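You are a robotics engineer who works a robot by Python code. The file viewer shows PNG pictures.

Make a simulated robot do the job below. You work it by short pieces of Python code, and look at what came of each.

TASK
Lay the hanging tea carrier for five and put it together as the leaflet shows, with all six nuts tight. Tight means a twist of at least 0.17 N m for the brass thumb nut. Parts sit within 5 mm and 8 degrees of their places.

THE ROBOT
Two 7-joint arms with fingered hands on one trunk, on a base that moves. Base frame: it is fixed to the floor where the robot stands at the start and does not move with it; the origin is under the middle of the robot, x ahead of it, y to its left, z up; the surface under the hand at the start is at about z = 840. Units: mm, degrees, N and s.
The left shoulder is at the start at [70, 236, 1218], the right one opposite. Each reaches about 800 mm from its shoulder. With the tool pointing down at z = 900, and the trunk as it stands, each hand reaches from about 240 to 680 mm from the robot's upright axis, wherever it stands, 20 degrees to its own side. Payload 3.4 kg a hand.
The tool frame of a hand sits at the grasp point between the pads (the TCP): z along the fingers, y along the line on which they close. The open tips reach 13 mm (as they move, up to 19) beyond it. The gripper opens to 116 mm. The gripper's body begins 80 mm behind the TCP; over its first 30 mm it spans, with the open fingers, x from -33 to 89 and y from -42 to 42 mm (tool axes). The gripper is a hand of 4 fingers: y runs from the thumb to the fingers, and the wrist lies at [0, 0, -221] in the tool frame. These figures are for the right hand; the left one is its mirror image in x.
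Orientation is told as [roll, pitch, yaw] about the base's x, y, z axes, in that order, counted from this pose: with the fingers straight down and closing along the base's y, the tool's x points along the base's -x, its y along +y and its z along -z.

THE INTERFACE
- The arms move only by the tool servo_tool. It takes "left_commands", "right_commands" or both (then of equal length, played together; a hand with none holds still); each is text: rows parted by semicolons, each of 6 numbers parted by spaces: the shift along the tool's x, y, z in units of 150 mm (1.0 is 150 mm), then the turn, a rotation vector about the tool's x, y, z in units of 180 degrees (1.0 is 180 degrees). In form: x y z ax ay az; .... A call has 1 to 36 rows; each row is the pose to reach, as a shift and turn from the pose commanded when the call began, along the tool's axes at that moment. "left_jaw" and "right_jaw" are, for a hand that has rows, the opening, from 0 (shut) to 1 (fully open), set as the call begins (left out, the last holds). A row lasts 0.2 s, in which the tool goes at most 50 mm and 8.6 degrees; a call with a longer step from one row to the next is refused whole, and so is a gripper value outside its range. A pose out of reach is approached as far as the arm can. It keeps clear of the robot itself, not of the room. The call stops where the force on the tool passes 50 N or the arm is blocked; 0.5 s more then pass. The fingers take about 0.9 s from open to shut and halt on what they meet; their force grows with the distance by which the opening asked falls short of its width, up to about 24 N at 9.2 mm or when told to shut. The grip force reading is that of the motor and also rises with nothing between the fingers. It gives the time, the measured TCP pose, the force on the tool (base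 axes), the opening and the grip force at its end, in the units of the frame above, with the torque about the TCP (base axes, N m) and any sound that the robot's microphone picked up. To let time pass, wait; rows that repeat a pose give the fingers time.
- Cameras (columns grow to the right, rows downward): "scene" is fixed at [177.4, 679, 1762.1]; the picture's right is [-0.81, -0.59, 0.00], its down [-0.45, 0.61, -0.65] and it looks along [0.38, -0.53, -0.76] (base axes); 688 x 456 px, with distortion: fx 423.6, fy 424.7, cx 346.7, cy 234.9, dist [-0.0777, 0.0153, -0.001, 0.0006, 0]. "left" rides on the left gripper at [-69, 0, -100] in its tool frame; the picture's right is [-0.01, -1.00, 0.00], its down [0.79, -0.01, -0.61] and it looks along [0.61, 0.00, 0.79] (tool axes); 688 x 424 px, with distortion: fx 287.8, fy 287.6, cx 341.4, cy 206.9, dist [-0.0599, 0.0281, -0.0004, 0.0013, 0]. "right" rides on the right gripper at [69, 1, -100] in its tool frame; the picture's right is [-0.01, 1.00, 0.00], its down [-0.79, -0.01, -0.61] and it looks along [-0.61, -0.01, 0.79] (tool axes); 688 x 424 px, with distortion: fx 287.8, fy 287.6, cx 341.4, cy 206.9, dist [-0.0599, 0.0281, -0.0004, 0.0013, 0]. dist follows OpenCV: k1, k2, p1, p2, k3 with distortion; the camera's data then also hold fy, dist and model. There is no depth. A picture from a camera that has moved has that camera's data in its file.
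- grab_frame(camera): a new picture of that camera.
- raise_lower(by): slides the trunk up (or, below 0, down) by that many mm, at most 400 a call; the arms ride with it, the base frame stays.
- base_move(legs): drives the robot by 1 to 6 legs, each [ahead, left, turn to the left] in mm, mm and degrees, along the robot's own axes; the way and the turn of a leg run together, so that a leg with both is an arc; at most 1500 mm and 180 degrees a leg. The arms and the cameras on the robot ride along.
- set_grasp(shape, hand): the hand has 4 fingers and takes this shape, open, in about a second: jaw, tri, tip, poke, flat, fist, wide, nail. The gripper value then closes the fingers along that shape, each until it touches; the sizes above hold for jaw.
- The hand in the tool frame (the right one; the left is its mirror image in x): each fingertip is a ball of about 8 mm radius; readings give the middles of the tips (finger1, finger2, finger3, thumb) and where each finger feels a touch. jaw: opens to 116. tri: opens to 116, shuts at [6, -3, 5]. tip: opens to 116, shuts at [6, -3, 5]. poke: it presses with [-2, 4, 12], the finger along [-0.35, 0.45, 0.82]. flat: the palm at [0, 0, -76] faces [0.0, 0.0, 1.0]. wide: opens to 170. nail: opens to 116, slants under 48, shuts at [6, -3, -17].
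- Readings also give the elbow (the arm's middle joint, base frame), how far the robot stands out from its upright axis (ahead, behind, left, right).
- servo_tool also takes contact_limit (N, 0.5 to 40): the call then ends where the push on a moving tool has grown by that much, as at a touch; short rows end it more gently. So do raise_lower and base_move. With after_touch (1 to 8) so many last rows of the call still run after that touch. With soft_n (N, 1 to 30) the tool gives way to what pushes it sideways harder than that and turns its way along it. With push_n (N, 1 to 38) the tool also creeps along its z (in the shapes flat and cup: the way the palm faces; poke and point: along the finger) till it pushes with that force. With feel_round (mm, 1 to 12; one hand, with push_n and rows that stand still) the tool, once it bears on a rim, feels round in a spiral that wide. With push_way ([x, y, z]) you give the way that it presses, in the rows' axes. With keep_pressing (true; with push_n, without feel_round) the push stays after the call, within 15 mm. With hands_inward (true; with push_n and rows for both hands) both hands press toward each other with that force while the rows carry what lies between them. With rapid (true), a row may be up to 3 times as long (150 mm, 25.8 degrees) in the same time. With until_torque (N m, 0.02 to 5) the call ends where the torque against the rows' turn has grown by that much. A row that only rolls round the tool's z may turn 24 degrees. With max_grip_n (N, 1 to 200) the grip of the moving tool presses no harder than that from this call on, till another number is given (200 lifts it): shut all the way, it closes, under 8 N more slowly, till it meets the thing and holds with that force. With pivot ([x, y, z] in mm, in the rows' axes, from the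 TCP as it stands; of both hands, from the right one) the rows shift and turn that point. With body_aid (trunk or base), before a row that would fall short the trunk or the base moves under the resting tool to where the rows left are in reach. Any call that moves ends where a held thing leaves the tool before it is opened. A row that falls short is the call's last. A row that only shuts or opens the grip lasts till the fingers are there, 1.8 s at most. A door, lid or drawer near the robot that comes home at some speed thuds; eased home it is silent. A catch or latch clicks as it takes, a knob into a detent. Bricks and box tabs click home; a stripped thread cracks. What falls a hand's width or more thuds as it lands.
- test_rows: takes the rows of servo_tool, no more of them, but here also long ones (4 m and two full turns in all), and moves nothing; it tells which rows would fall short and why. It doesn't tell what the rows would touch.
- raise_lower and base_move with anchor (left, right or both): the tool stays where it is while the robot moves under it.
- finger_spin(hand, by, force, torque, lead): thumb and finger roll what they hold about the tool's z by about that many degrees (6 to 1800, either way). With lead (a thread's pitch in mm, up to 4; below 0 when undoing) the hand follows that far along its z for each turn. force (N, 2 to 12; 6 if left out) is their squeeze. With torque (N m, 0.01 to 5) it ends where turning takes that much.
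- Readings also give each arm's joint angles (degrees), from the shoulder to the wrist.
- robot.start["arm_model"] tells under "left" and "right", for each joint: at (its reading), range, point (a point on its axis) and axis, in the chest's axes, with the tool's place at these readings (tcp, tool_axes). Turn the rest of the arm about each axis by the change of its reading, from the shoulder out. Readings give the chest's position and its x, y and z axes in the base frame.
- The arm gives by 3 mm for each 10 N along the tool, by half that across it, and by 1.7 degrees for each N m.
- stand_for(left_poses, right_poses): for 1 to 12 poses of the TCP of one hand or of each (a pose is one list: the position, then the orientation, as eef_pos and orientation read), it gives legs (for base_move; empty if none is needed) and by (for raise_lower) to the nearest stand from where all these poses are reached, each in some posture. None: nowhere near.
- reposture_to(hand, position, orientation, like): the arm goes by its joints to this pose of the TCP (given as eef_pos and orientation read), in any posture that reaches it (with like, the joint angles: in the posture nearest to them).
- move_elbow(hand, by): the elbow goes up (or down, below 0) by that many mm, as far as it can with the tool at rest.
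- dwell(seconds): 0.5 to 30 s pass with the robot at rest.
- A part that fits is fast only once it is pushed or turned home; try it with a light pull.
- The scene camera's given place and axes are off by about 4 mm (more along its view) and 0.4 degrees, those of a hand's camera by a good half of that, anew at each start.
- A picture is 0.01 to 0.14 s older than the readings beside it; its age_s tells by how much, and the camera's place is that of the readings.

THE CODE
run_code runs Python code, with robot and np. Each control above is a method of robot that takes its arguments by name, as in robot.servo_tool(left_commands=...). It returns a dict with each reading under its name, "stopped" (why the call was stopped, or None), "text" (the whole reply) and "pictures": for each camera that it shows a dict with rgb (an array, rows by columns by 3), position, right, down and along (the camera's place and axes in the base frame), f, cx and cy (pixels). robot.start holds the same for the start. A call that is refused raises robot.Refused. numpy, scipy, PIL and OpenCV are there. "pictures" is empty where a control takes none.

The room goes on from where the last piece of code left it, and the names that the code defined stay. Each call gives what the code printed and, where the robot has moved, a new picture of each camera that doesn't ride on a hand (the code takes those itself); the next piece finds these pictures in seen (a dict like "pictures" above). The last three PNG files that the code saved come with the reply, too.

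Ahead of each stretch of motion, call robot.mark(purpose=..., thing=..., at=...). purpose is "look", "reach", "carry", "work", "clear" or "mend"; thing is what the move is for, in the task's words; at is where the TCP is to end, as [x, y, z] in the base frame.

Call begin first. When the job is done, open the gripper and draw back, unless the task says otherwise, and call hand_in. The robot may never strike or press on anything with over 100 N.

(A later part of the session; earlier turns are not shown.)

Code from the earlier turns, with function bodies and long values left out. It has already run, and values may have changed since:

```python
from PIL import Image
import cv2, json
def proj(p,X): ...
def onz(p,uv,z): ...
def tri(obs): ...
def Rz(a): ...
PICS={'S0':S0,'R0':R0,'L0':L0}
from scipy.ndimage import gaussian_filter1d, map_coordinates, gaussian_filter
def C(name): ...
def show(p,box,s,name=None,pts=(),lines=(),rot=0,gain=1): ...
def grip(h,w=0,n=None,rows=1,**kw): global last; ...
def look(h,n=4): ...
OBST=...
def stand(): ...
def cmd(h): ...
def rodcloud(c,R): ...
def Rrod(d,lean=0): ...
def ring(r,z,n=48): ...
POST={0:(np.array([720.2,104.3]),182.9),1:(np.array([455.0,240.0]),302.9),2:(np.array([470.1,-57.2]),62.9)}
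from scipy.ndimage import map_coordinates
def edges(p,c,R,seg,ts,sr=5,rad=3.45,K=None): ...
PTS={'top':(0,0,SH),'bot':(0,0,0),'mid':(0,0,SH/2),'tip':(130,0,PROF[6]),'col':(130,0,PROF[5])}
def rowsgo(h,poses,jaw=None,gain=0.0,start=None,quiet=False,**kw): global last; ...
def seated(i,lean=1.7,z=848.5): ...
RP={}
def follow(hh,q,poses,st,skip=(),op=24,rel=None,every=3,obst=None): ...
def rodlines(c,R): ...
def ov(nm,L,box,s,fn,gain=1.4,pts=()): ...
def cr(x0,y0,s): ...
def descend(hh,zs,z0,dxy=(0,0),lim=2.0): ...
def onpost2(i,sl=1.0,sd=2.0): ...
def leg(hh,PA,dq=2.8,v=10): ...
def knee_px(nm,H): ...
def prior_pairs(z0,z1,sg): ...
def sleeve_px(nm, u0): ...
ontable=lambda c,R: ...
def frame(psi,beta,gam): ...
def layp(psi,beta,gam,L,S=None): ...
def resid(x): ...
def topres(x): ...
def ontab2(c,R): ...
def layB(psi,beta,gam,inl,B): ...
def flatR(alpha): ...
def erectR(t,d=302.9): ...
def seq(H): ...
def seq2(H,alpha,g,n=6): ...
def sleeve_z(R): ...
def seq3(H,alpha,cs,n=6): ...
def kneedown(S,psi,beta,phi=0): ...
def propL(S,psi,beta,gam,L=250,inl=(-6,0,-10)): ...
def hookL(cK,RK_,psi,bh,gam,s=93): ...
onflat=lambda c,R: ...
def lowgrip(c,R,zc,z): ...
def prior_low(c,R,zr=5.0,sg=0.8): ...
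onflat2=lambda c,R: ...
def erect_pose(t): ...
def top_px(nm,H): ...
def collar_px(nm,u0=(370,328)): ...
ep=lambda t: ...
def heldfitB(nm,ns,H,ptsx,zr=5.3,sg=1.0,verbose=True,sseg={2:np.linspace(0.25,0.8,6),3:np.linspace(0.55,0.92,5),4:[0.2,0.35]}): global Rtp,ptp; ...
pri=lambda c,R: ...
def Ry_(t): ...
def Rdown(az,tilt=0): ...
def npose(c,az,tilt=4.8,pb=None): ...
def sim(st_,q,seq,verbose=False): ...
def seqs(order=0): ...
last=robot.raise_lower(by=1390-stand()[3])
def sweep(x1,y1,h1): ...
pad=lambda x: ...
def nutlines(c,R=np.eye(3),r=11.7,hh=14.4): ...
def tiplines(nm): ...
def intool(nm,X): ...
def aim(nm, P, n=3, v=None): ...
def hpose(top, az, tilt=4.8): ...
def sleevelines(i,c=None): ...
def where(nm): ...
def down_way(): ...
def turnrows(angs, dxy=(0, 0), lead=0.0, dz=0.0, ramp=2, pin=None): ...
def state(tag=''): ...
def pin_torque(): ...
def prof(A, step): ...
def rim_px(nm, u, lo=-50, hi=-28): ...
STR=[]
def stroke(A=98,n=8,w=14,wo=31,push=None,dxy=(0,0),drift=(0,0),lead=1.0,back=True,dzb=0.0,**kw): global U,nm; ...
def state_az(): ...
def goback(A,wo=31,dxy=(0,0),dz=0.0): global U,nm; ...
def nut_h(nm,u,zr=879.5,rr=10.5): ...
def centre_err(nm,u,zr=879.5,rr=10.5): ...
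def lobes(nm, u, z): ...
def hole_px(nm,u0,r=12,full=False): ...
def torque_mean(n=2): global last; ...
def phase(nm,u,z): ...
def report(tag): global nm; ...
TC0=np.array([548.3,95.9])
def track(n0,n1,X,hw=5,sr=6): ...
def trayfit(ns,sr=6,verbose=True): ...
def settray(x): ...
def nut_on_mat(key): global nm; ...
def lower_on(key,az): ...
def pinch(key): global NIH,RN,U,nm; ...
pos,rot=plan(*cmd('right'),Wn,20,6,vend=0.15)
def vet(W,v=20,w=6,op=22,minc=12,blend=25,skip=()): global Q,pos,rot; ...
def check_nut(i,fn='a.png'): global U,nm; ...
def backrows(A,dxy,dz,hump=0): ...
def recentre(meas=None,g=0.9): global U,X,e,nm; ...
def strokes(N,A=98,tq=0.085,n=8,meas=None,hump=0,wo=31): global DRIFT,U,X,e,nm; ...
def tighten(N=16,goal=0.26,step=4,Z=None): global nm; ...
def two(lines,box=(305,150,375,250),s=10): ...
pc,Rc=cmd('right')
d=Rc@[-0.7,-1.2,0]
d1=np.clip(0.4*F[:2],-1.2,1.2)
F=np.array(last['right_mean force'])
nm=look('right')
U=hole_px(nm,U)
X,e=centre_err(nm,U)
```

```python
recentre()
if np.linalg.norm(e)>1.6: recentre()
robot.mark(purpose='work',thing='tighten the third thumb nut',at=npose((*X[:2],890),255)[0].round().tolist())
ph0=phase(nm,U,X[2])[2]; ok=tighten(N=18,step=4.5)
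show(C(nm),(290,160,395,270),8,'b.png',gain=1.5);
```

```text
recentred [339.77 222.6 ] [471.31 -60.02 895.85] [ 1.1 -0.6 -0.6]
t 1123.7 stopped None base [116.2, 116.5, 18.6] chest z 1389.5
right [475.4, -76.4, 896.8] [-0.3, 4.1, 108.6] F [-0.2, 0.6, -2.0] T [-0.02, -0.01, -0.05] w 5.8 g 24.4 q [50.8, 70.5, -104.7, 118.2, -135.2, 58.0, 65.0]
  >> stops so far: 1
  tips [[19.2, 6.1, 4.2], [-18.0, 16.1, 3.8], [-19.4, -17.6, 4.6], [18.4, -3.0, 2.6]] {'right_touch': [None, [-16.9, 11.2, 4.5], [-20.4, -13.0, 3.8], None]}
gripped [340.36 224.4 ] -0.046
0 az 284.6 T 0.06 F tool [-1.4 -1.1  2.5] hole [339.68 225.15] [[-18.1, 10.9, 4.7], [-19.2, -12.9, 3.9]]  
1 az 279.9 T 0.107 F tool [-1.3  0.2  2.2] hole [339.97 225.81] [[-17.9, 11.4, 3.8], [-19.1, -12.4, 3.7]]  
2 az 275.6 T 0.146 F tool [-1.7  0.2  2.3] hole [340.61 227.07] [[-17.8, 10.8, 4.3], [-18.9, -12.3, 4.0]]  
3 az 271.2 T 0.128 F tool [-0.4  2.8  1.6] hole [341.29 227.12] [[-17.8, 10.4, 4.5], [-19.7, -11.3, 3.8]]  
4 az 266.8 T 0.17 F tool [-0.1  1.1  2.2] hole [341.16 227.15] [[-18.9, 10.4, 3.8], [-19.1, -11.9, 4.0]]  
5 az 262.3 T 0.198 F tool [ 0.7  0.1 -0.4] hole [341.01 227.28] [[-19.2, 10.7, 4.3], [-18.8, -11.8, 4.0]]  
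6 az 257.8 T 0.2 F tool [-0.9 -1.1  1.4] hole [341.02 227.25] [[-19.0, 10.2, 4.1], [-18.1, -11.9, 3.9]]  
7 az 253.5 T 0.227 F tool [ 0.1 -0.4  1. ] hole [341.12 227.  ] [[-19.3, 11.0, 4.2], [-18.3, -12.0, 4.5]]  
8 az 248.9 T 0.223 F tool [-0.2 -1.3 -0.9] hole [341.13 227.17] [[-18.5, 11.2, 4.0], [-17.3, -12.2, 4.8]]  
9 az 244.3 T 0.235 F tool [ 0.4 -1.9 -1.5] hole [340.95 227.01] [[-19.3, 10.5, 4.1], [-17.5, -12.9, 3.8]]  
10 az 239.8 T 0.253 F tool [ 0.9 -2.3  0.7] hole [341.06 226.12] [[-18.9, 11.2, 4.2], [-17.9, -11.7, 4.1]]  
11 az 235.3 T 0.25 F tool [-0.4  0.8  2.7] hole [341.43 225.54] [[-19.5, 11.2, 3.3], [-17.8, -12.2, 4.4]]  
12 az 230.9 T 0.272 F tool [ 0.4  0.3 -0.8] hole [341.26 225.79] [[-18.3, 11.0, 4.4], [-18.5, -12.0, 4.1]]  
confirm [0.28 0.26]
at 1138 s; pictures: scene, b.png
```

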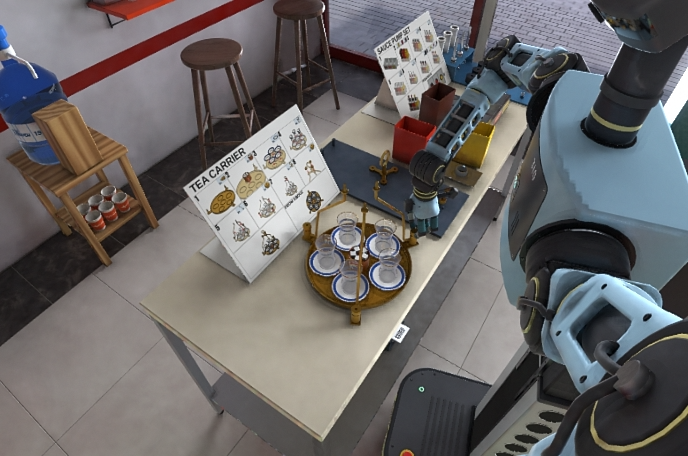

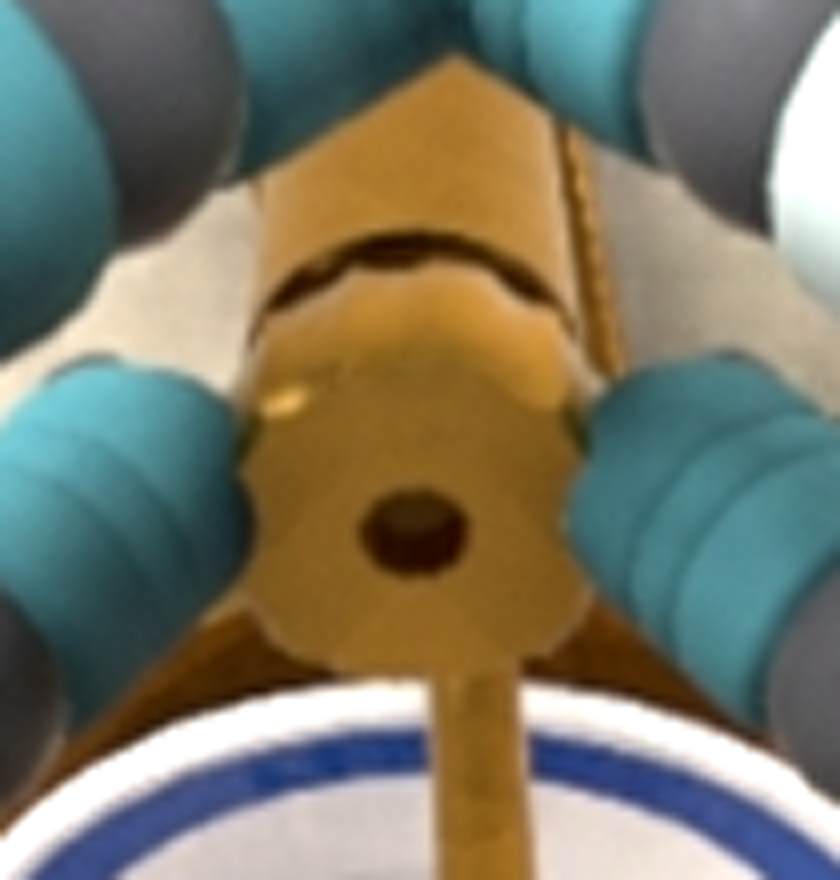

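```python
robot.mark(purpose='clear',thing='third thumb nut',at=npose((460,-80,960),231)[0].round().tolist())
grip('right',31,rows=1)
nm=look('right'); U=hole_px(nm,(341,226)); X,e=centre_err(nm,U); print(U,X,e,ph0,phase(nm,U,X[2])[2])
ns=look('scene'); TX=trayfit(ns); settray(TX)
HC=np.array([690.8,-248.7]); best=[]
for k,p in PICS.items():
    if k[0] in 'RL' and 'position' in p:
        Xn=np.array([*HC,895]); d=Xn-p['position']; D_=np.linalg.norm(d)
        if d@p['along']>0.5*D_ and D_<420:
            u=proj(C(k),Xn)
            if 40<u[0]<648 and 40<u[1]<330: best.append((round(D_),k,round(np.degrees(np.arcsin(-d[2]/D_))),round(np.degrees(np.arctan2(d[1],d[0]))),u.round()))
best.sort(key=lambda b:b[0]); print([b[:4] for b in best[:40]])
ims=[]
for D_,k,el,az_,u in best[:24]:
    hw=int(70*290/D_); im=cv2.getRectSubPix(np.clip(C(k).get('flt',C(k)['rgb'])*1.5,0,255).astype(np.float32),(2*hw,2*hw),(float(u[0]),float(u[1]))); im=cv2.resize(im,(290,290),interpolation=cv2.INTER_CUBIC).clip(0,255).astype(np.uint8); cv2.putText(im,k,(5,20),0,0.7,(0,255,0),2); ims.append(im)
Image.fromarray(np.vstack([np.hstack(ims[i:i+6]) for i in range(0,len(ims)//6*6,6)])).save('a.png')
```

```text
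t 1138.7 stopped None base [116.2, 116.5, 18.6] chest z 1387.9
right [458.1, -74.0, 895.9] [0.1, 4.5, 50.3] F [-0.2, -0.6, 0.7] T [-0.03, 0.04, -0.02] w 32.4 g 0.1 q [46.1, 70.8, -99.2, 118.4, -130.2, 59.6, 119.2]
  >> stops so far: 1
  tips [[18.5, 22.5, 3.8], [-18.6, 23.5, 5.8], [-19.5, -24.3, 5.2], [18.5, -24.2, 4.3]] {}
[341.98 225.79] [470.14 -59.69 895.74] [-0.26 -0.08  0.97] (12, np.float64(0.19), np.float64(8.4)) (12, np.float64(0.2), np.float64(9.8))
16 features; shift [ 3.03 -2.32] turn -0.44 rms 0.2
{0: (array([723.3, 100.7]), np.float64(182.5)), 1: (array([459.1, 238.4]), np.float64(302.5)), 2: (array([472. , -58.9]), np.float64(62.5))}
[(132, 'R59', 37, 8), (132, 'R60', 39, 9), (132, 'R61', 39, 9), (189, 'R170', 31, -70), (236, 'R38', 21, -83), (274, 'R8', 63, 64), (282, 'R110', 54, 3), (284, 'L63', 42, -101), (285, 'L64', 42, -100), (285, 'L65', 42, -100), (285, 'L66', 42, -101), (314, 'L67', 47, -100), (315, 'L62', 36, -98), (322, 'R22', 36, 175), (322, 'R23', 36, 175), (324, 'R19', 36, 174), (325, 'R20', 36, 175), (325, 'R21', 36, 174), (345, 'R111', 42, -27), (355, 'R18', 41, 175), (355, 'R24', 43, 175), (416, 'L73', 52, -34), (417, 'L74', 52, -34), (417, 'L75', 52, -34), (417, 'L76', 52, -34), (417, 'L77', 52, -34), (417, 'L78', 52, -34)]
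at 1139 s; pictures: scene, a.png
```

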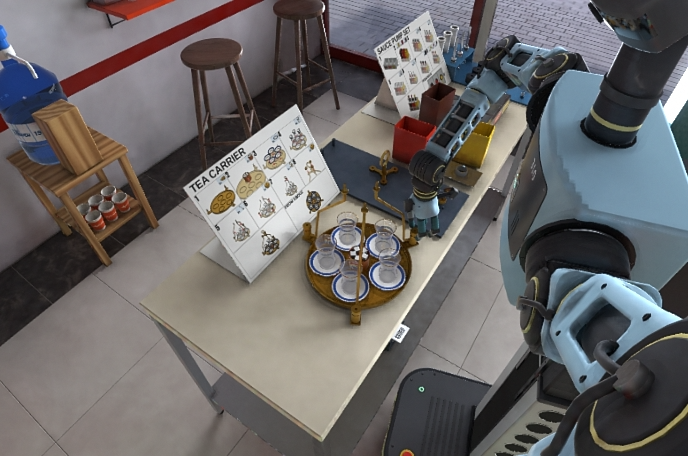

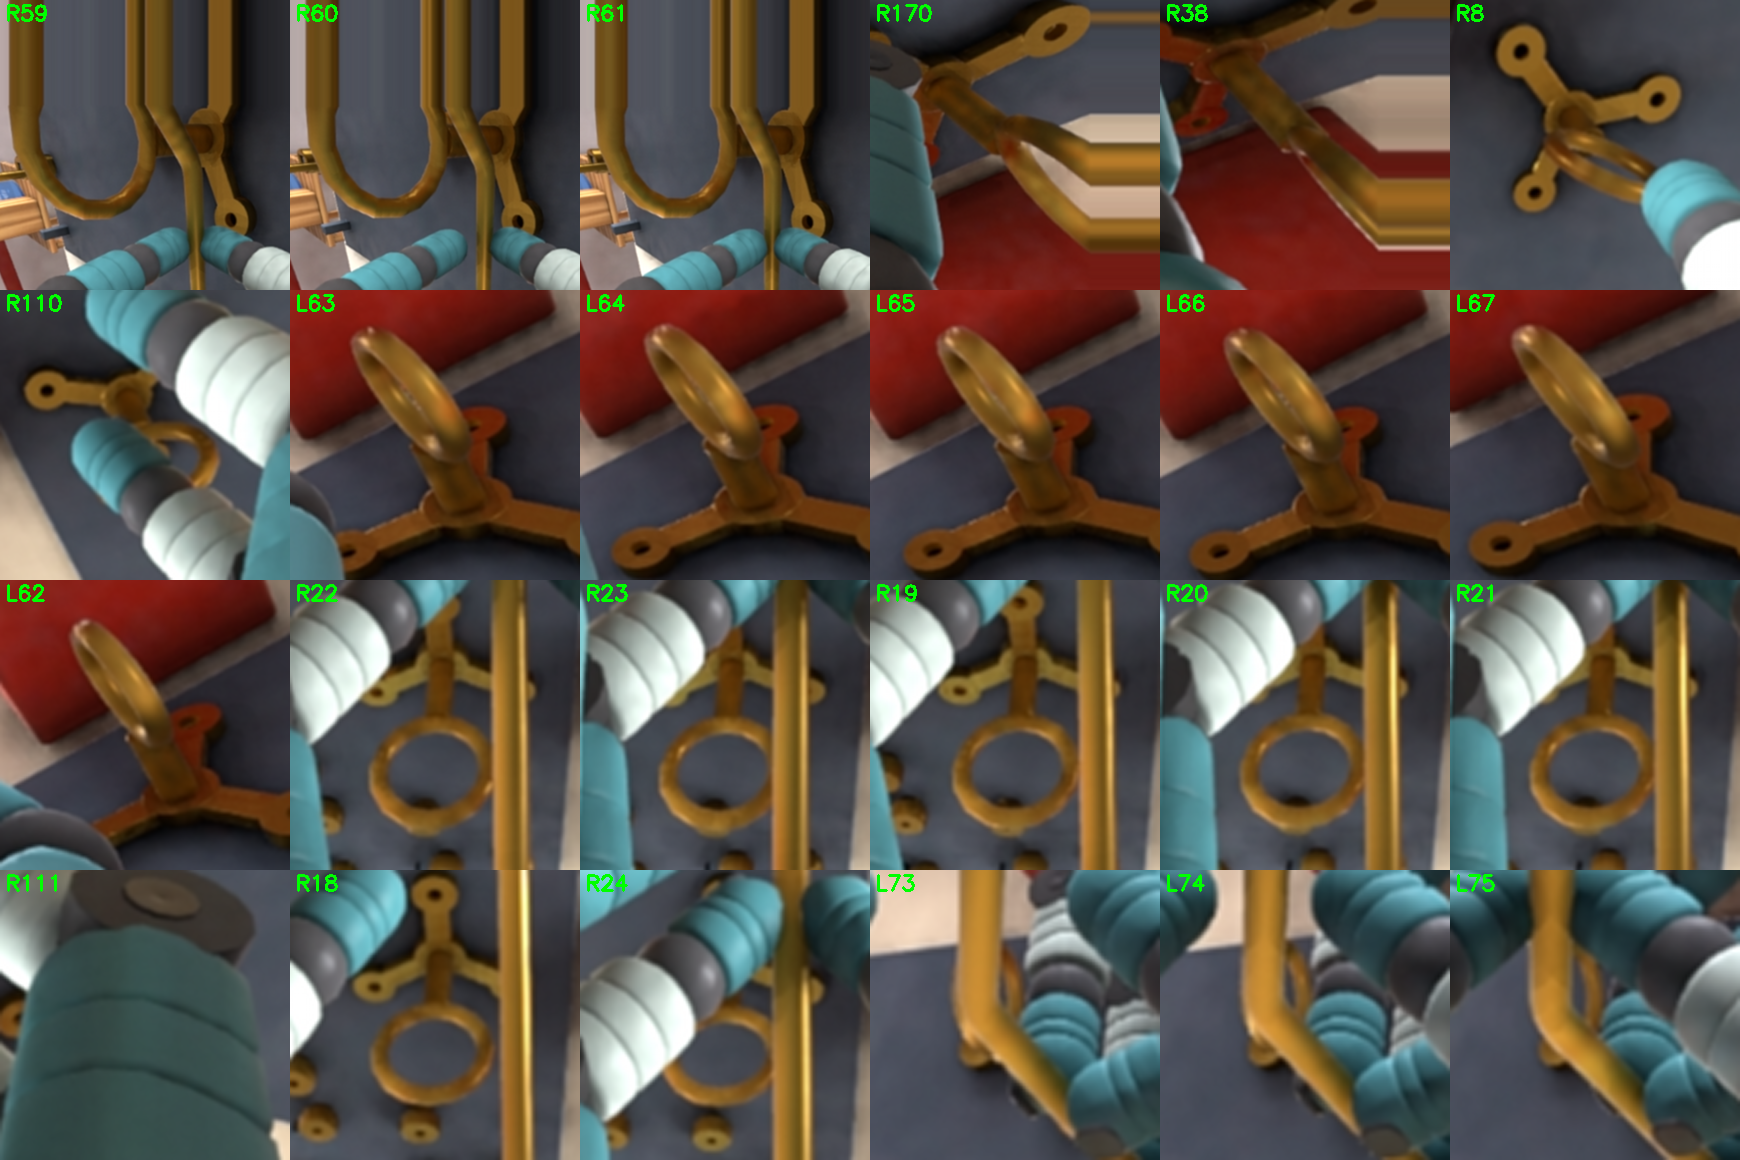

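```python
def hublines(c,R,Rr=23.5,zr=63.5,rw=3.5,t=6.0,full=True):
    # origin under the plate's middle; x toward eye 0; ring in the y-z plane
    L=[]; th=np.linspace(0,2*np.pi,60)
    for a in (0,120,240):
        E=Rz(a)@[42,0,0]; L+=[E+ring(3.5,t),E+ring(10,t)]
    L+=[ring(6.5,t+1),ring(6.5,zr-Rr-2)]
    for r_ in ((Rr-rw,Rr+rw) if full else (Rr,)): L.append(np.c_[0*th,r_*np.cos(th),zr+r_*np.sin(th)])
    return [np.array(c)+l@R.T for l in L]
HUB=(np.array([690.8,-248.7,851.7]),Rz(1.8))
ims=[]
for k in ('R59','L63','R19','R8','R170','R110'):
    D_=np.linalg.norm(C(k)['position']-[*HC,895]); u=proj(C(k),np.array([*HC,895.])); hw=int(66*290/D_); s=580/(2*hw); b=(int(u[0])-hw,int(u[1])-hw,int(u[0])+hw,int(u[1])+hw)
    im=ov(k,hublines(*HUB),b,s,None,1.4); ims.append(np.pad(im,((0,600-im.shape[0]),(0,590-im.shape[1]),(0,0))))
Image.fromarray(np.vstack([np.hstack(ims[:3]),np.hstack(ims[3:])])).save('a.png')
```

```text
at 1139 s; pictures: a.png
```

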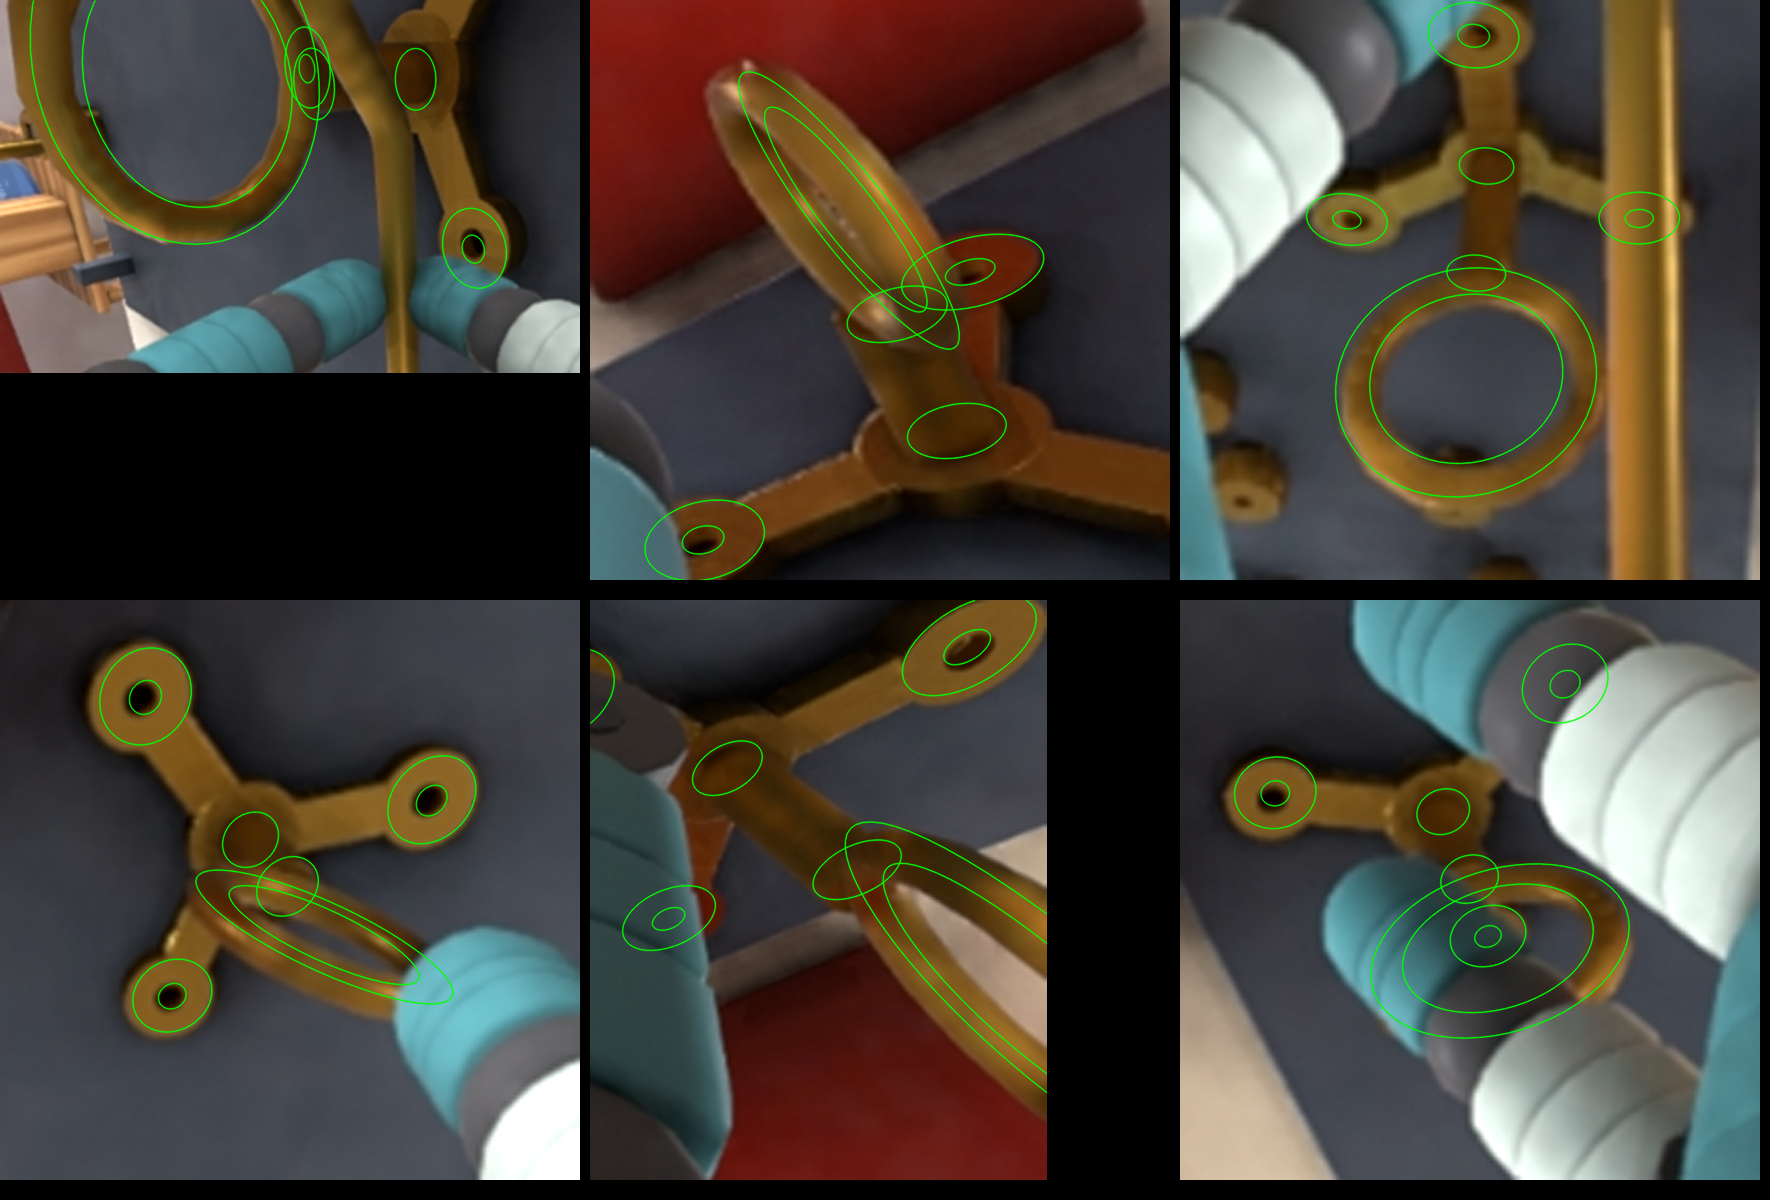

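```python
ns=look('scene',8)
L=[]
for i in range(3): L+=rodlines(*seated(i,0,849.3))
a=ov(ns,L,(335,172,392,225),14,None,1.4); b=show(C(ns),(335,172,392,225),14,gain=1.4); Image.fromarray(np.hstack([a,b])).save('a.png')
for i in range(3):
    c_,R_=seated(i,0,849.3); print(i,'nominal tip',(c_+R_@PTS['tip']).round(1))
ov(ns,L,(295,170,425,335),7,'b.png',1.3);
```

```text
0 nominal tip [ 593.4   95.1 1116.3]
1 nominal tip [ 528.9  128.7 1116.3]
2 nominal tip [ 532.1   56.4 1116.3]
at 1139 s; pictures: a.png, b.png
```

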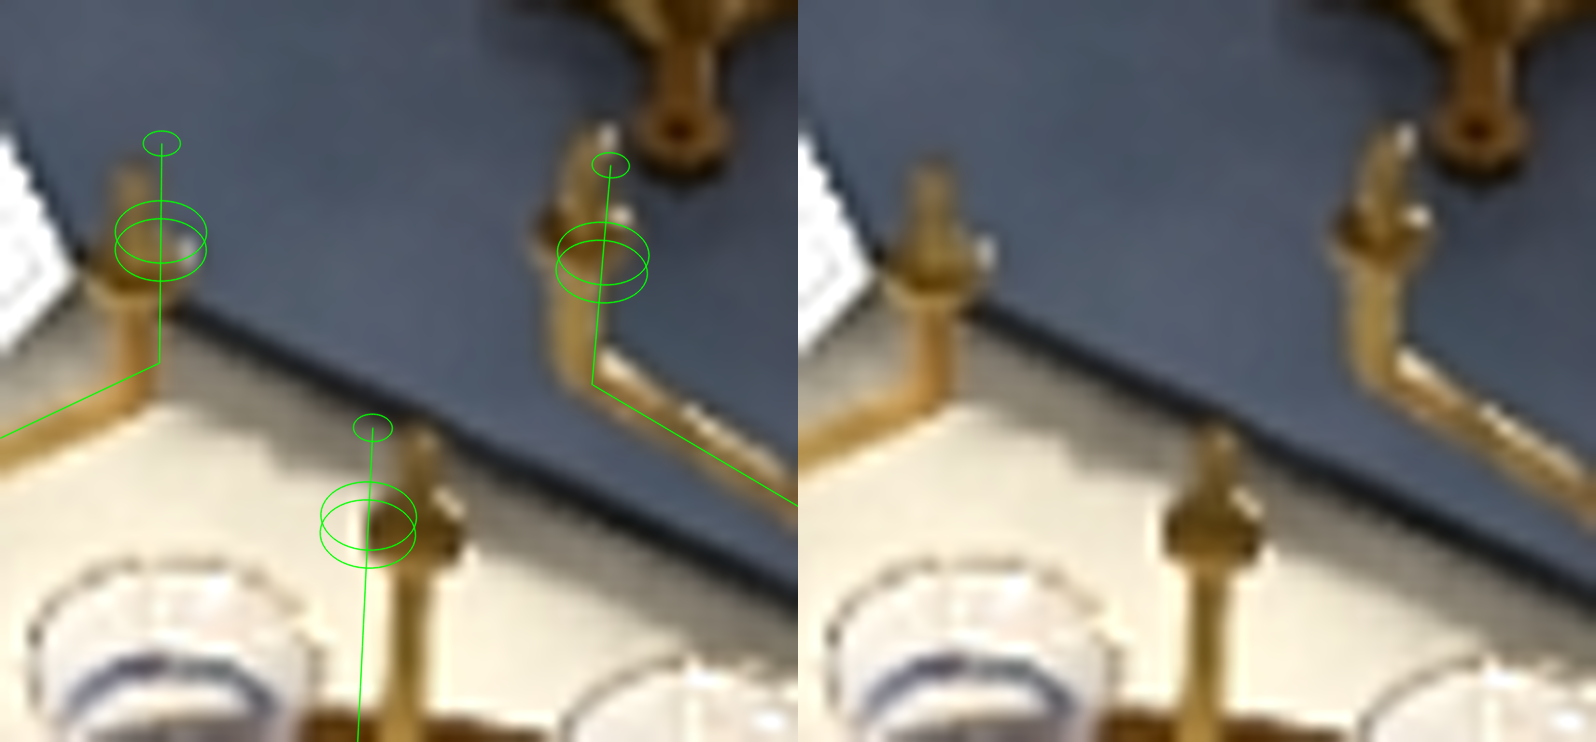

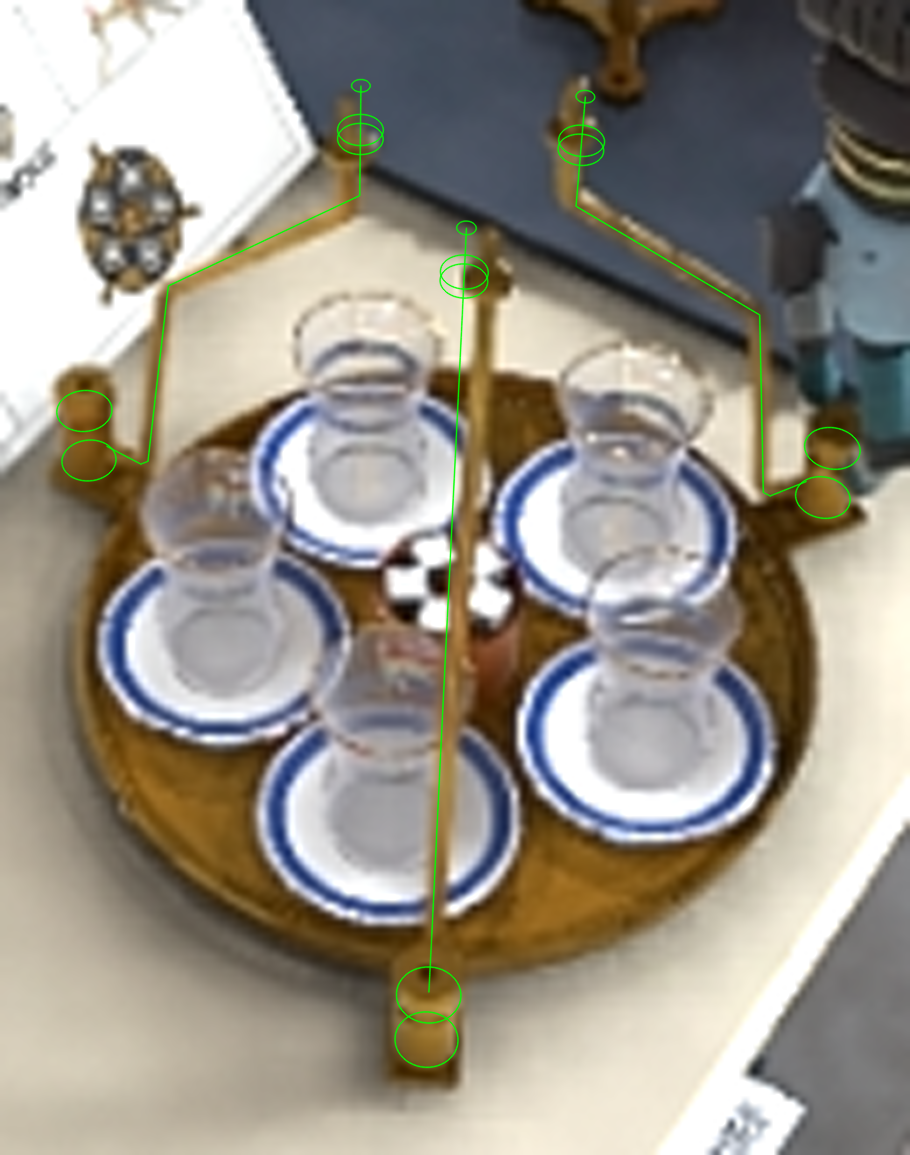

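```python
g_=cr(335,172,14)
NOM={i:(seated(i,0,849.3)[0]+seated(i,0,849.3)[1]@PTS['tip']) for i in range(3)}
TCc=TC0+TX[:2]
def polar(P_,i):
    d=np.radians(POST[i][1]-180); er=np.array([np.cos(d),np.sin(d)]); et=np.array([-er[1],er[0]]); v=P_[:2]-TCc; return round(float(v@er),1),round(float(v@et),1)
for i,uv in ((0,(133,255)),(1,(416,527)),(2,(583,232))):
    P_=onz(C(ns),g_(*uv),849.3+245.7+1); print(i,P_.round(1),'radial, tangential',polar(P_,i))
    a_=np.degrees(np.arctan2(*(P_[:2]-POST[i][0])[::-1])); RP[i]=(np.array([*POST[i][0],849.3]),Rrod(a_,0)); OBST['P%d'%i]=rodcloud(*RP[i]); print('   rod dir',a_%360,'nominal',POST[i][1])
Wn=[npose((467,-66,925),231),npose((462,-75,1000),236),npose((480,-40,1100),240),npose((505,10,1165),242)]
print(vet(Wn,v=40,w=7,op=31)); Q_,_=follow('right',np.array(last['right_joint angles']),list(zip(pos,rot)),stand(),(),31,every=1)
```

```text
0 [ 594.3  101.5 1096. ] radial, tangential (43.3, 6.0)
   rod dir 179.64566100286936 nominal 182.45909558518164
1 [ 522.   125.5 1096. ] radial, tangential (42.7, 7.6)
   rod dir 299.0976442568533 nominal 302.4590955851816
2 [ 538.    53.1 1096. ] radial, tangential (42.1, 6.9)
   rod dir 59.487914626321555 nominal 62.45909558518165
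11 rows; nearest [((20, 'P2', 'dist'), 0), ((41, 'P2', 'dist'), 1), ((50, 'P2', 'dist'), 2)] q end [ 76.  72. -75. 137. -90.  99. 112.] margin 0.0 every row is in reach
True
0 [457. -76. 909.] [  47.   73.  -99.  121. -130.   61.  120.] e 0 sw 12 (20, 'P2', 'dist') 
1 [455. -81. 934.] [  49.   77.  -98.  126. -128.   64.  118.] e 0 sw 12 (41, 'P2', 'dist') 
2 [453. -85. 969.] [  51.   82.  -96.  132. -125.   67.  114.] e 0 sw 11 (50, 'P2', 'dist') 
3 [ 453.  -88. 1004.] [  54.   87.  -94.  138. -121.   71.  110.] e 0 sw 10 (60, 'P2', 'dist') 
4 [ 458.  -80. 1038.] [  58.   88.  -91.  141. -115.   76.  109.] e 0 sw 7 (70, 'P2', 'dist') 
5 [ 464.  -68. 1070.] [  62.   87.  -87.  143. -109.   81.  108.] e 0 sw 4 (82, 'P2', 'dist') 
6 [ 471.  -56. 1103.] [  66.   86.  -83.  144. -102.   87.  108.] e 0 sw 1 (93, 'P2', 'dist') 
7 [ 480.  -37. 1131.] [ 70.  81. -79. 142. -97.  92. 109.] e 0 sw -1 (80, 'P2', 'dist') 
8 [ 489.  -20. 1154.] [ 73.  76. -76. 140. -93.  96. 111.] e 0 sw -3 (67, 'P2', 'dist') 
9 [ 495.   -9. 1167.] [ 75.  72. -75. 138. -90.  98. 112.] e 0 sw -5 (64, 'P2', 'dist') 
10 [ 496.   -6. 1171.] [ 76.  72. -75. 137. -90.  99. 112.] e 0 sw -5 (64, 'P2', 'dist')
at 1139 s; pictures: scene
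```

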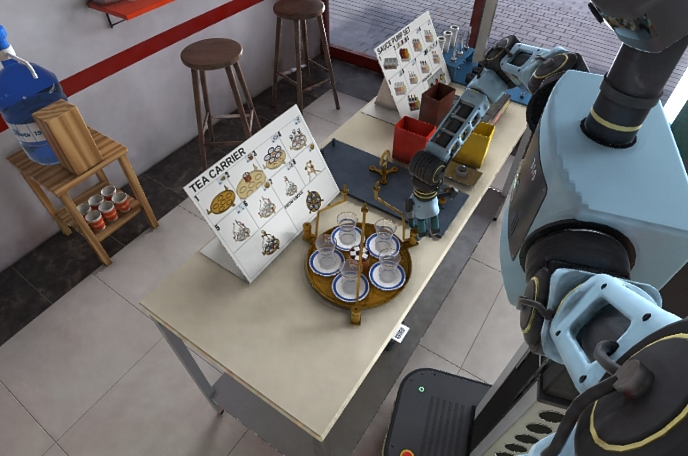

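```python
robot.mark(purpose='reach',thing='tip of the right arm, to set it straight',at=npose((538,53,1108),242)[0].round().tolist())
Wn=[npose((468,-68,925),231),npose((490,-92,995),235),npose((530,-70,1090),239),npose((532,-10,1148),242),npose((528,28,1150),242)]
assert vet(Wn,v=40,w=7,op=31); rowsgo('right',list(zip(pos,rot)))
nm=look('right'); ns=look('scene'); L=[]
for i in range(3): L+=rodlines(*RP[i])
ov(nm,L,(140,60,540,380),4,'a.png',1.3);
```

```text
11 rows; nearest [((20, 'P2', 'dist'), 0), ((38, 'P2', 'dist'), 10), ((39, 'P2', 'dist'), 9)] q end [ 75.  66. -76. 131. -93.  98. 111.] margin 10.0 every row is in reach
t 1141.5 stopped None base [116.2, 116.5, 18.6] chest z 1388.1
right [517.8, 10.6, 1156.6] [0.3, 4.6, 61.9] F [0.8, 0.5, -0.9] T [-0.01, 0.02, 0.01] w 32.5 g 0.0 q [76.0, 66.8, -77.2, 130.9, -92.4, 97.6, 110.1]
  >> stops so far: 1
  err [-1.49 -1.02  0.43]
at 1142 s; pictures: scene, a.png
```

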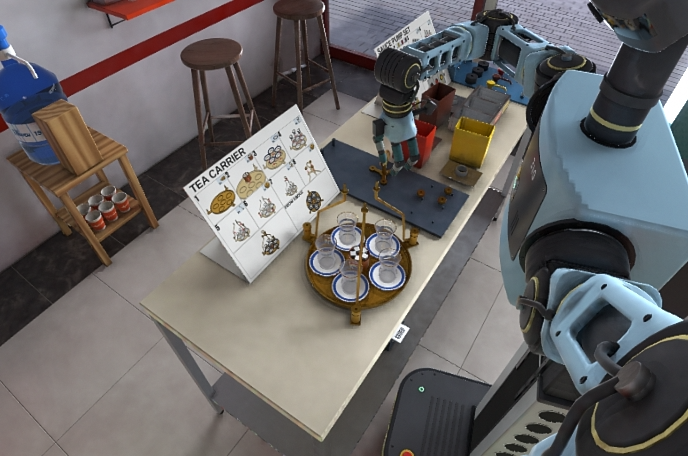

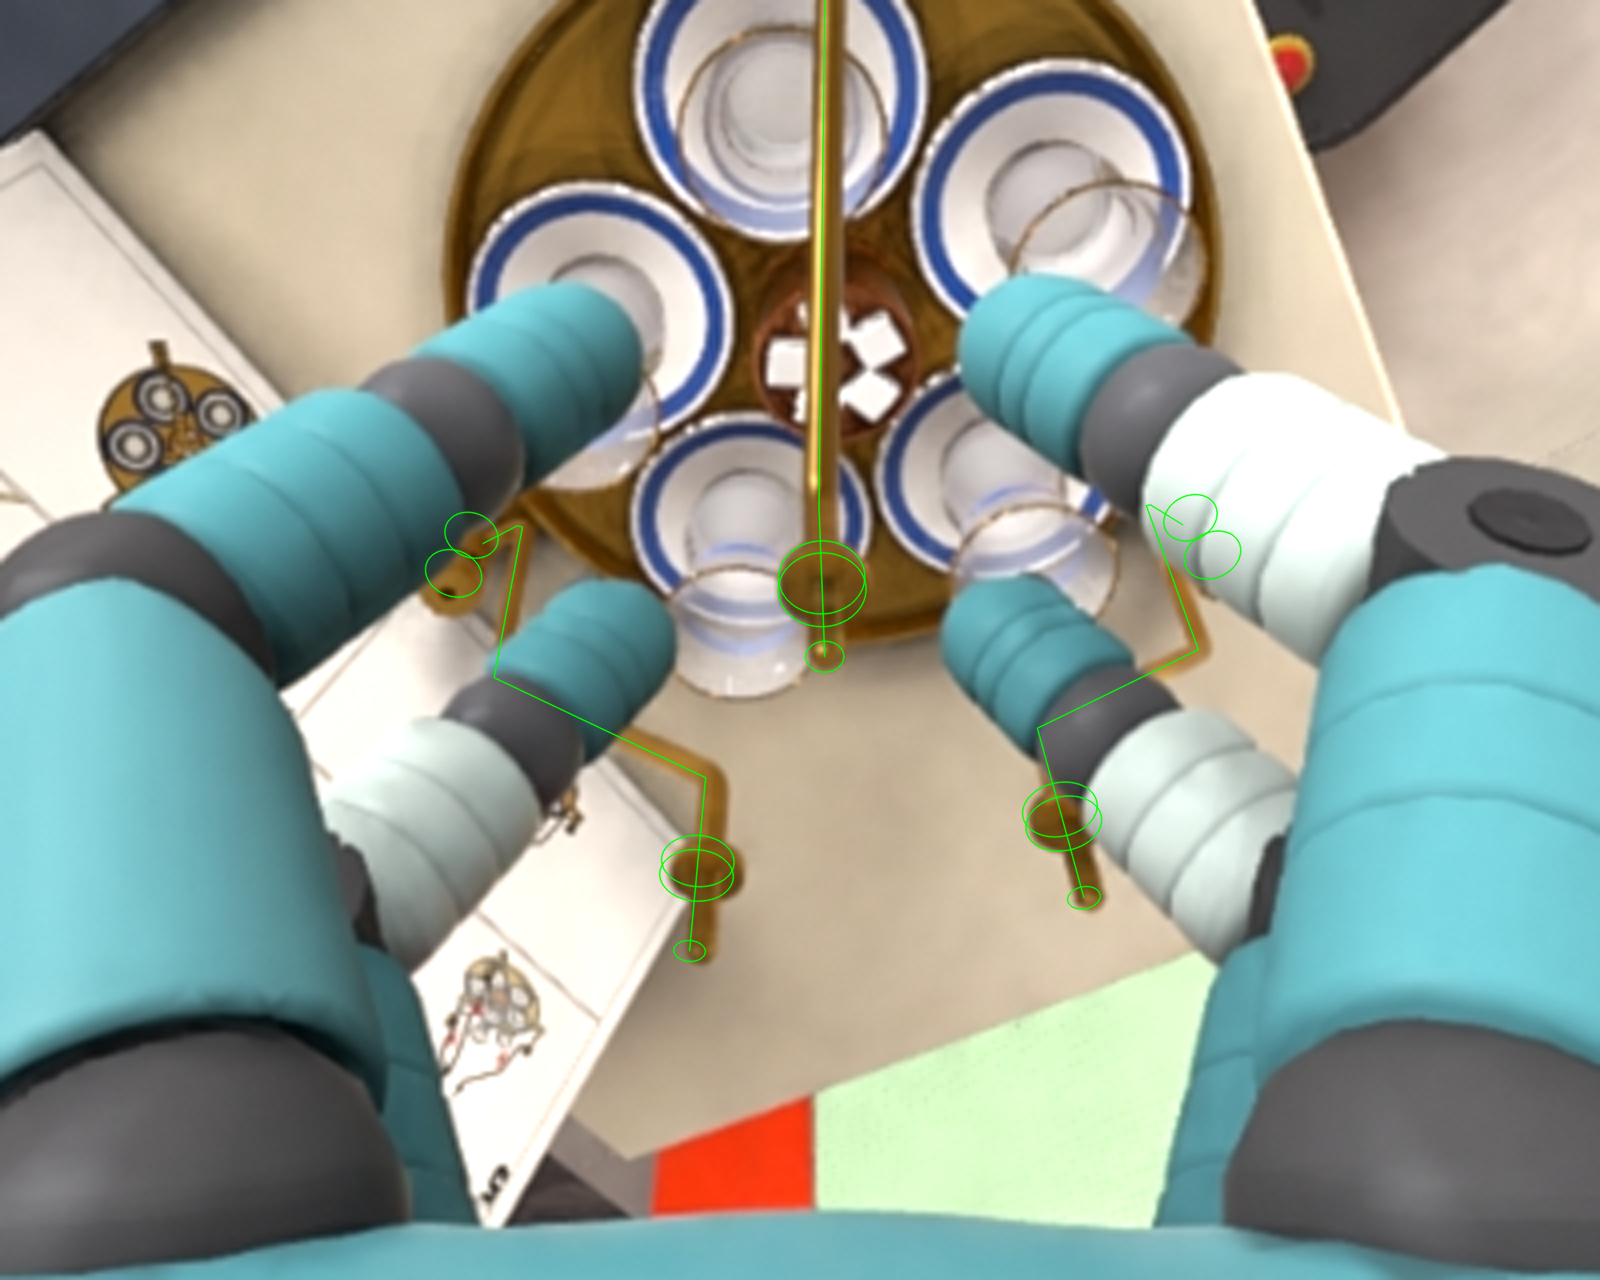

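```python
f=cr(140,60,4); NV=nm
for i,uh,ut,us in ((0,(706,872),(702,953),(133,255)),(1,(1062,822),(1088,899),(416,527)),(2,(824,586),(826,657),(583,232))):
    P_,r_=tri([(C(nm),f(*uh)),(C(ns),g_(*us))]); print(i,P_.round(1),r_,polar(P_,i),'tip on z1116',onz(C(nm),f(*ut),1116.3).round(1))
TIP={i:onz(C(nm),f(*ut),1116.3) for i,ut in ((0,(702,953)),(1,(1088,899)),(2,(826,657)))}
az=242.5; R_=Rdown(az,4.8); P=(np.array([*TIP[2][:2],1108])-R_@[-19,-8.5,4.8],R_)
Wn=[(P[0]+[0,0,22],R_),P]
assert vet(Wn,v=14,w=7,op=32,minc=2,blend=15); rowsgo('right',list(zip(pos,rot)),contact_limit=3)
nm=look('right'); L=[]
for i in range(3): L+=rodlines(*RP[i])
ov(nm,L,(190,100,490,380),4,'a.png',1.3);
```

```text
0 [ 592.6  102.5 1096.6] [[-1.1, 1.0], [0.3, 0.4]] (41.6, 7.1) tip on z1116 [ 591.5  103.2 1116.3]
1 [ 522.4  125.3 1095.8] [[0.3, -0.2], [-0.1, -0.1]] (42.3, 7.4) tip on z1116 [ 521.8  125.6 1116.3]
2 [ 537.7   53.2 1096. ] [[-0.2, 0.2], [0.1, 0.1]] (42.1, 6.6) tip on z1116 [ 537.8   53.3 1116.3]
7 rows; nearest [((6, 'P2', 'dist'), 4), ((6, 'P2', 'dist'), 5), ((6, 'P2', 'dist'), 6)] q end [  72.   59.  -82.  127. -100.   94.  113.] margin 13.0 every row is in reach
t 1144.5 stopped None base [116.2, 116.5, 18.6] chest z 1388.1
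right [521.5, 40.3, 1114.1] [0.4, 4.6, 62.4] F [-0.8, -0.2, -0.5] T [0.0, 0.05, 0.01] w 32.5 g 0.0 q [71.7, 59.5, -81.0, 126.2, -99.5, 94.0, 112.1]
  >> stops so far: 1
  err [-0.17 -0.5  -0.27]
at 1145 s; pictures: scene, a.png
```

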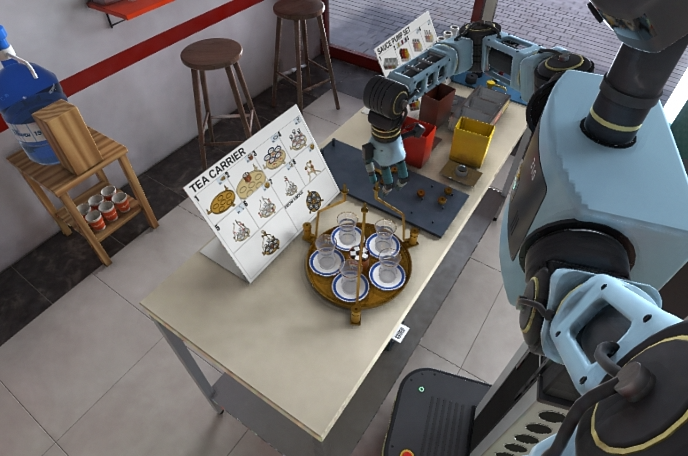

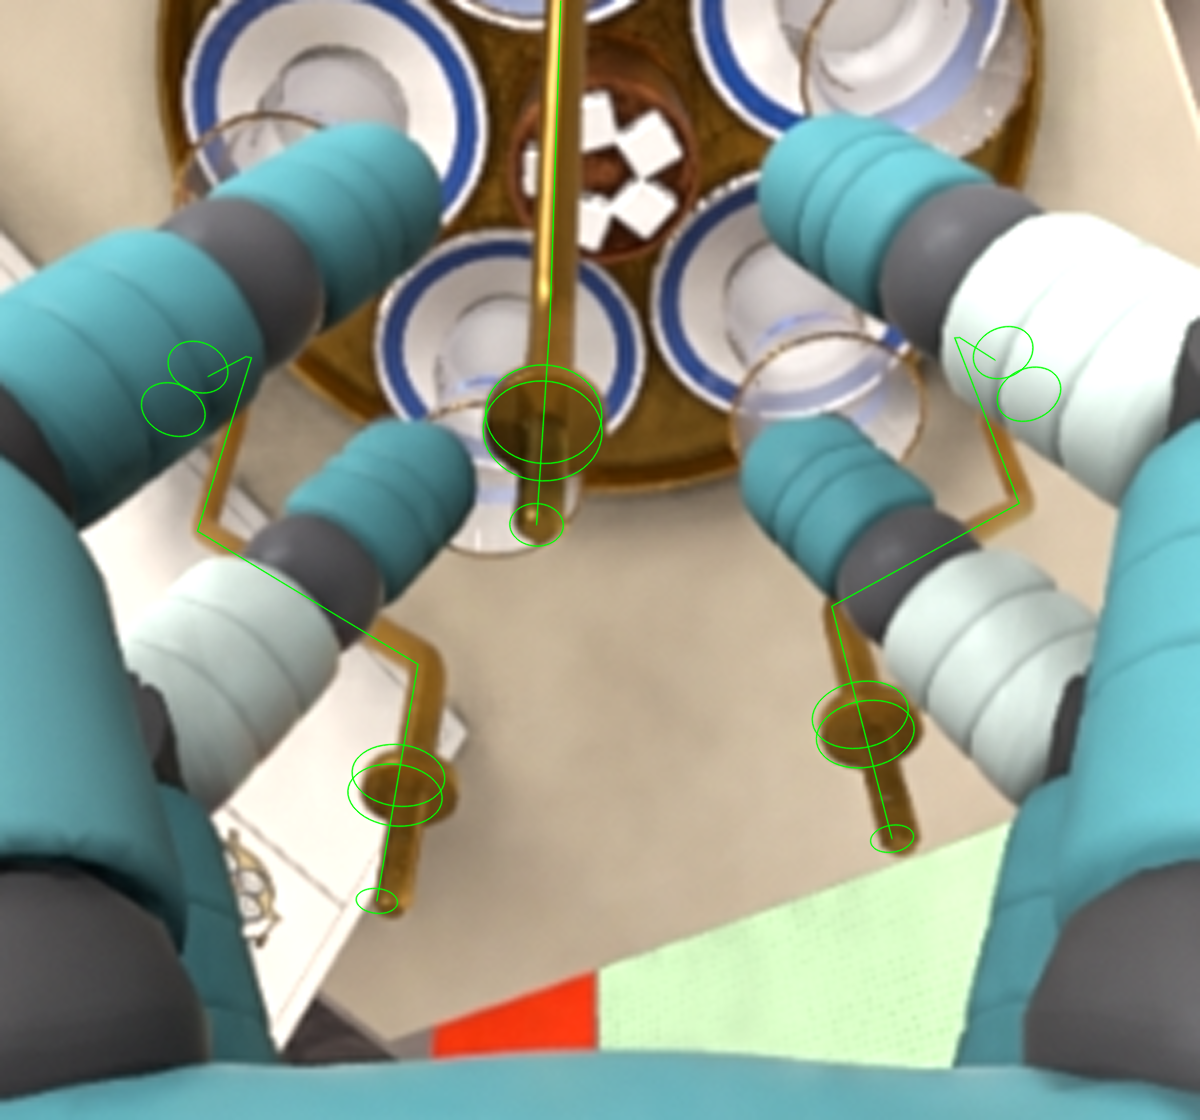

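```python
def studtip(nm,T0,sr=5,zt=1116.3):
    # fit the stud's top from its two side edges and its end in the picture; returns x,y at height zt
    p=C(nm); im=p.get('flt',p['rgb']).astype(float); T=np.array([*T0[:2],zt],float)
    for it in range(3):
        K=np.array([T-[0,0,19],T]); E=[e_ for e_ in edges(p,np.zeros(3),np.eye(3),0,np.linspace(0.6,0.9,5),sr=(sr,2,1.2)[it],rad=3.0,K=K)]
        u=proj(p,T); d=u-proj(p,T-[0,0,1]); d/=np.linalg.norm(d); n_=np.array([-d[1],d[0]])
        lat=np.median([((e_[2]+e_[3])/2-proj(p,K[0]+(K[1]-K[0])*e_[1]))@n_ for e_ in E]); u=u+lat*n_
        hd=T-p['position']; hd[2]=0; hd/=np.linalg.norm(hd); ex=(proj(p,T+2.1*hd)-proj(p,T))@d
        s=np.arange(ex-(sr,2.5,1.5)[it],ex+(sr,2.5,1.5)[it],0.1); Pf=np.mean([np.stack([map_coordinates(im[...,k],(u+s[:,None]*d+o*n_)[:,::-1].T,order=3) for k in range(3)],1) for o in (-1,0,1)],0)
        g=gaussian_filter1d(Pf[:,2],4,order=1); u=u+(s[g.argmax()]-ex)*d; T=onz(p,u,zt)
    return T
def tips(nm,sr=5,draw=True):
    for i in range(3): TIP[i]=studtip(nm,TIP[i],sr)
    D_=[round(float(np.linalg.norm(TIP[a]-TIP[b])),2) for a,b in ((0,1),(1,2),(2,0))]
    print(nm,{i:TIP[i][:2].round(1).tolist() for i in range(3)},'polar',[polar(TIP[i],i) for i in range(3)],'sides 01,12,20',D_)
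    if draw: ov(nm,[TIP[i]+ring(r_,z_) for i in range(3) for r_,z_ in ((2,0),(3,-1.5),(7.5,-19.5))],(230,150,460,360),5,'a.png',1.3)
tips(NV,draw=False); tips(nm)
robot.mark(purpose='work',thing='set the right arm straight',at=(cmd('right')[0]+12*np.array([np.cos(np.radians(152.5)),np.sin(np.radians(152.5)),0])).round().tolist())
def nudge(azd,steps,lim=4.0):
    pc,Rc=cmd('right'); d=np.array([np.cos(np.radians(azd)),np.sin(np.radians(azd)),0]); rows=[(pc+d*s,Rc) for s in steps]; rows+=rows[-1:]*2
    rowsgo('right',rows,contact_limit=lim,quiet=True); F=np.array(last.get('right_mean force') or last['right_ft_force']); print('TCP',last['right_eef_pos'],'push',round(-F@d,2),'F',F.round(1),last.get('right_touch'),(last['stopped'] or '')[:60],last.get('sound',''))
nudge(152.5,[2,4,5.5,7]); nm=look('right'); tips(nm)
```

```text
R286 {0: [592.4, 103.9], 1: [521.6, 127.0], 2: [537.8, 53.6]} polar [(41.4, 8.5), (44.1, 7.2), (41.7, 6.5)] sides 01,12,20 [74.43, 75.1, 74.16]
R287 {0: [592.6, 104.2], 1: [521.7, 127.2], 2: [538.0, 53.6]} polar [(41.7, 8.8), (44.3, 7.0), (41.6, 6.7)] sides 01,12,20 [74.58, 75.38, 74.4]
TCP [517.8, 43.2, 1115.2] push 0.3 F [0.4 0.  0.3] [None, None, [-19.8, -16.7, 5.4], None]  
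R288 {0: [593.4, 103.3], 1: [522.8, 126.4], 2: [538.3, 53.4]} polar [(42.5, 7.9), (43.0, 6.5), (41.6, 7.0)] sides 01,12,20 [74.37, 74.62, 74.36]
at 1146 s; pictures: scene, a.png
```

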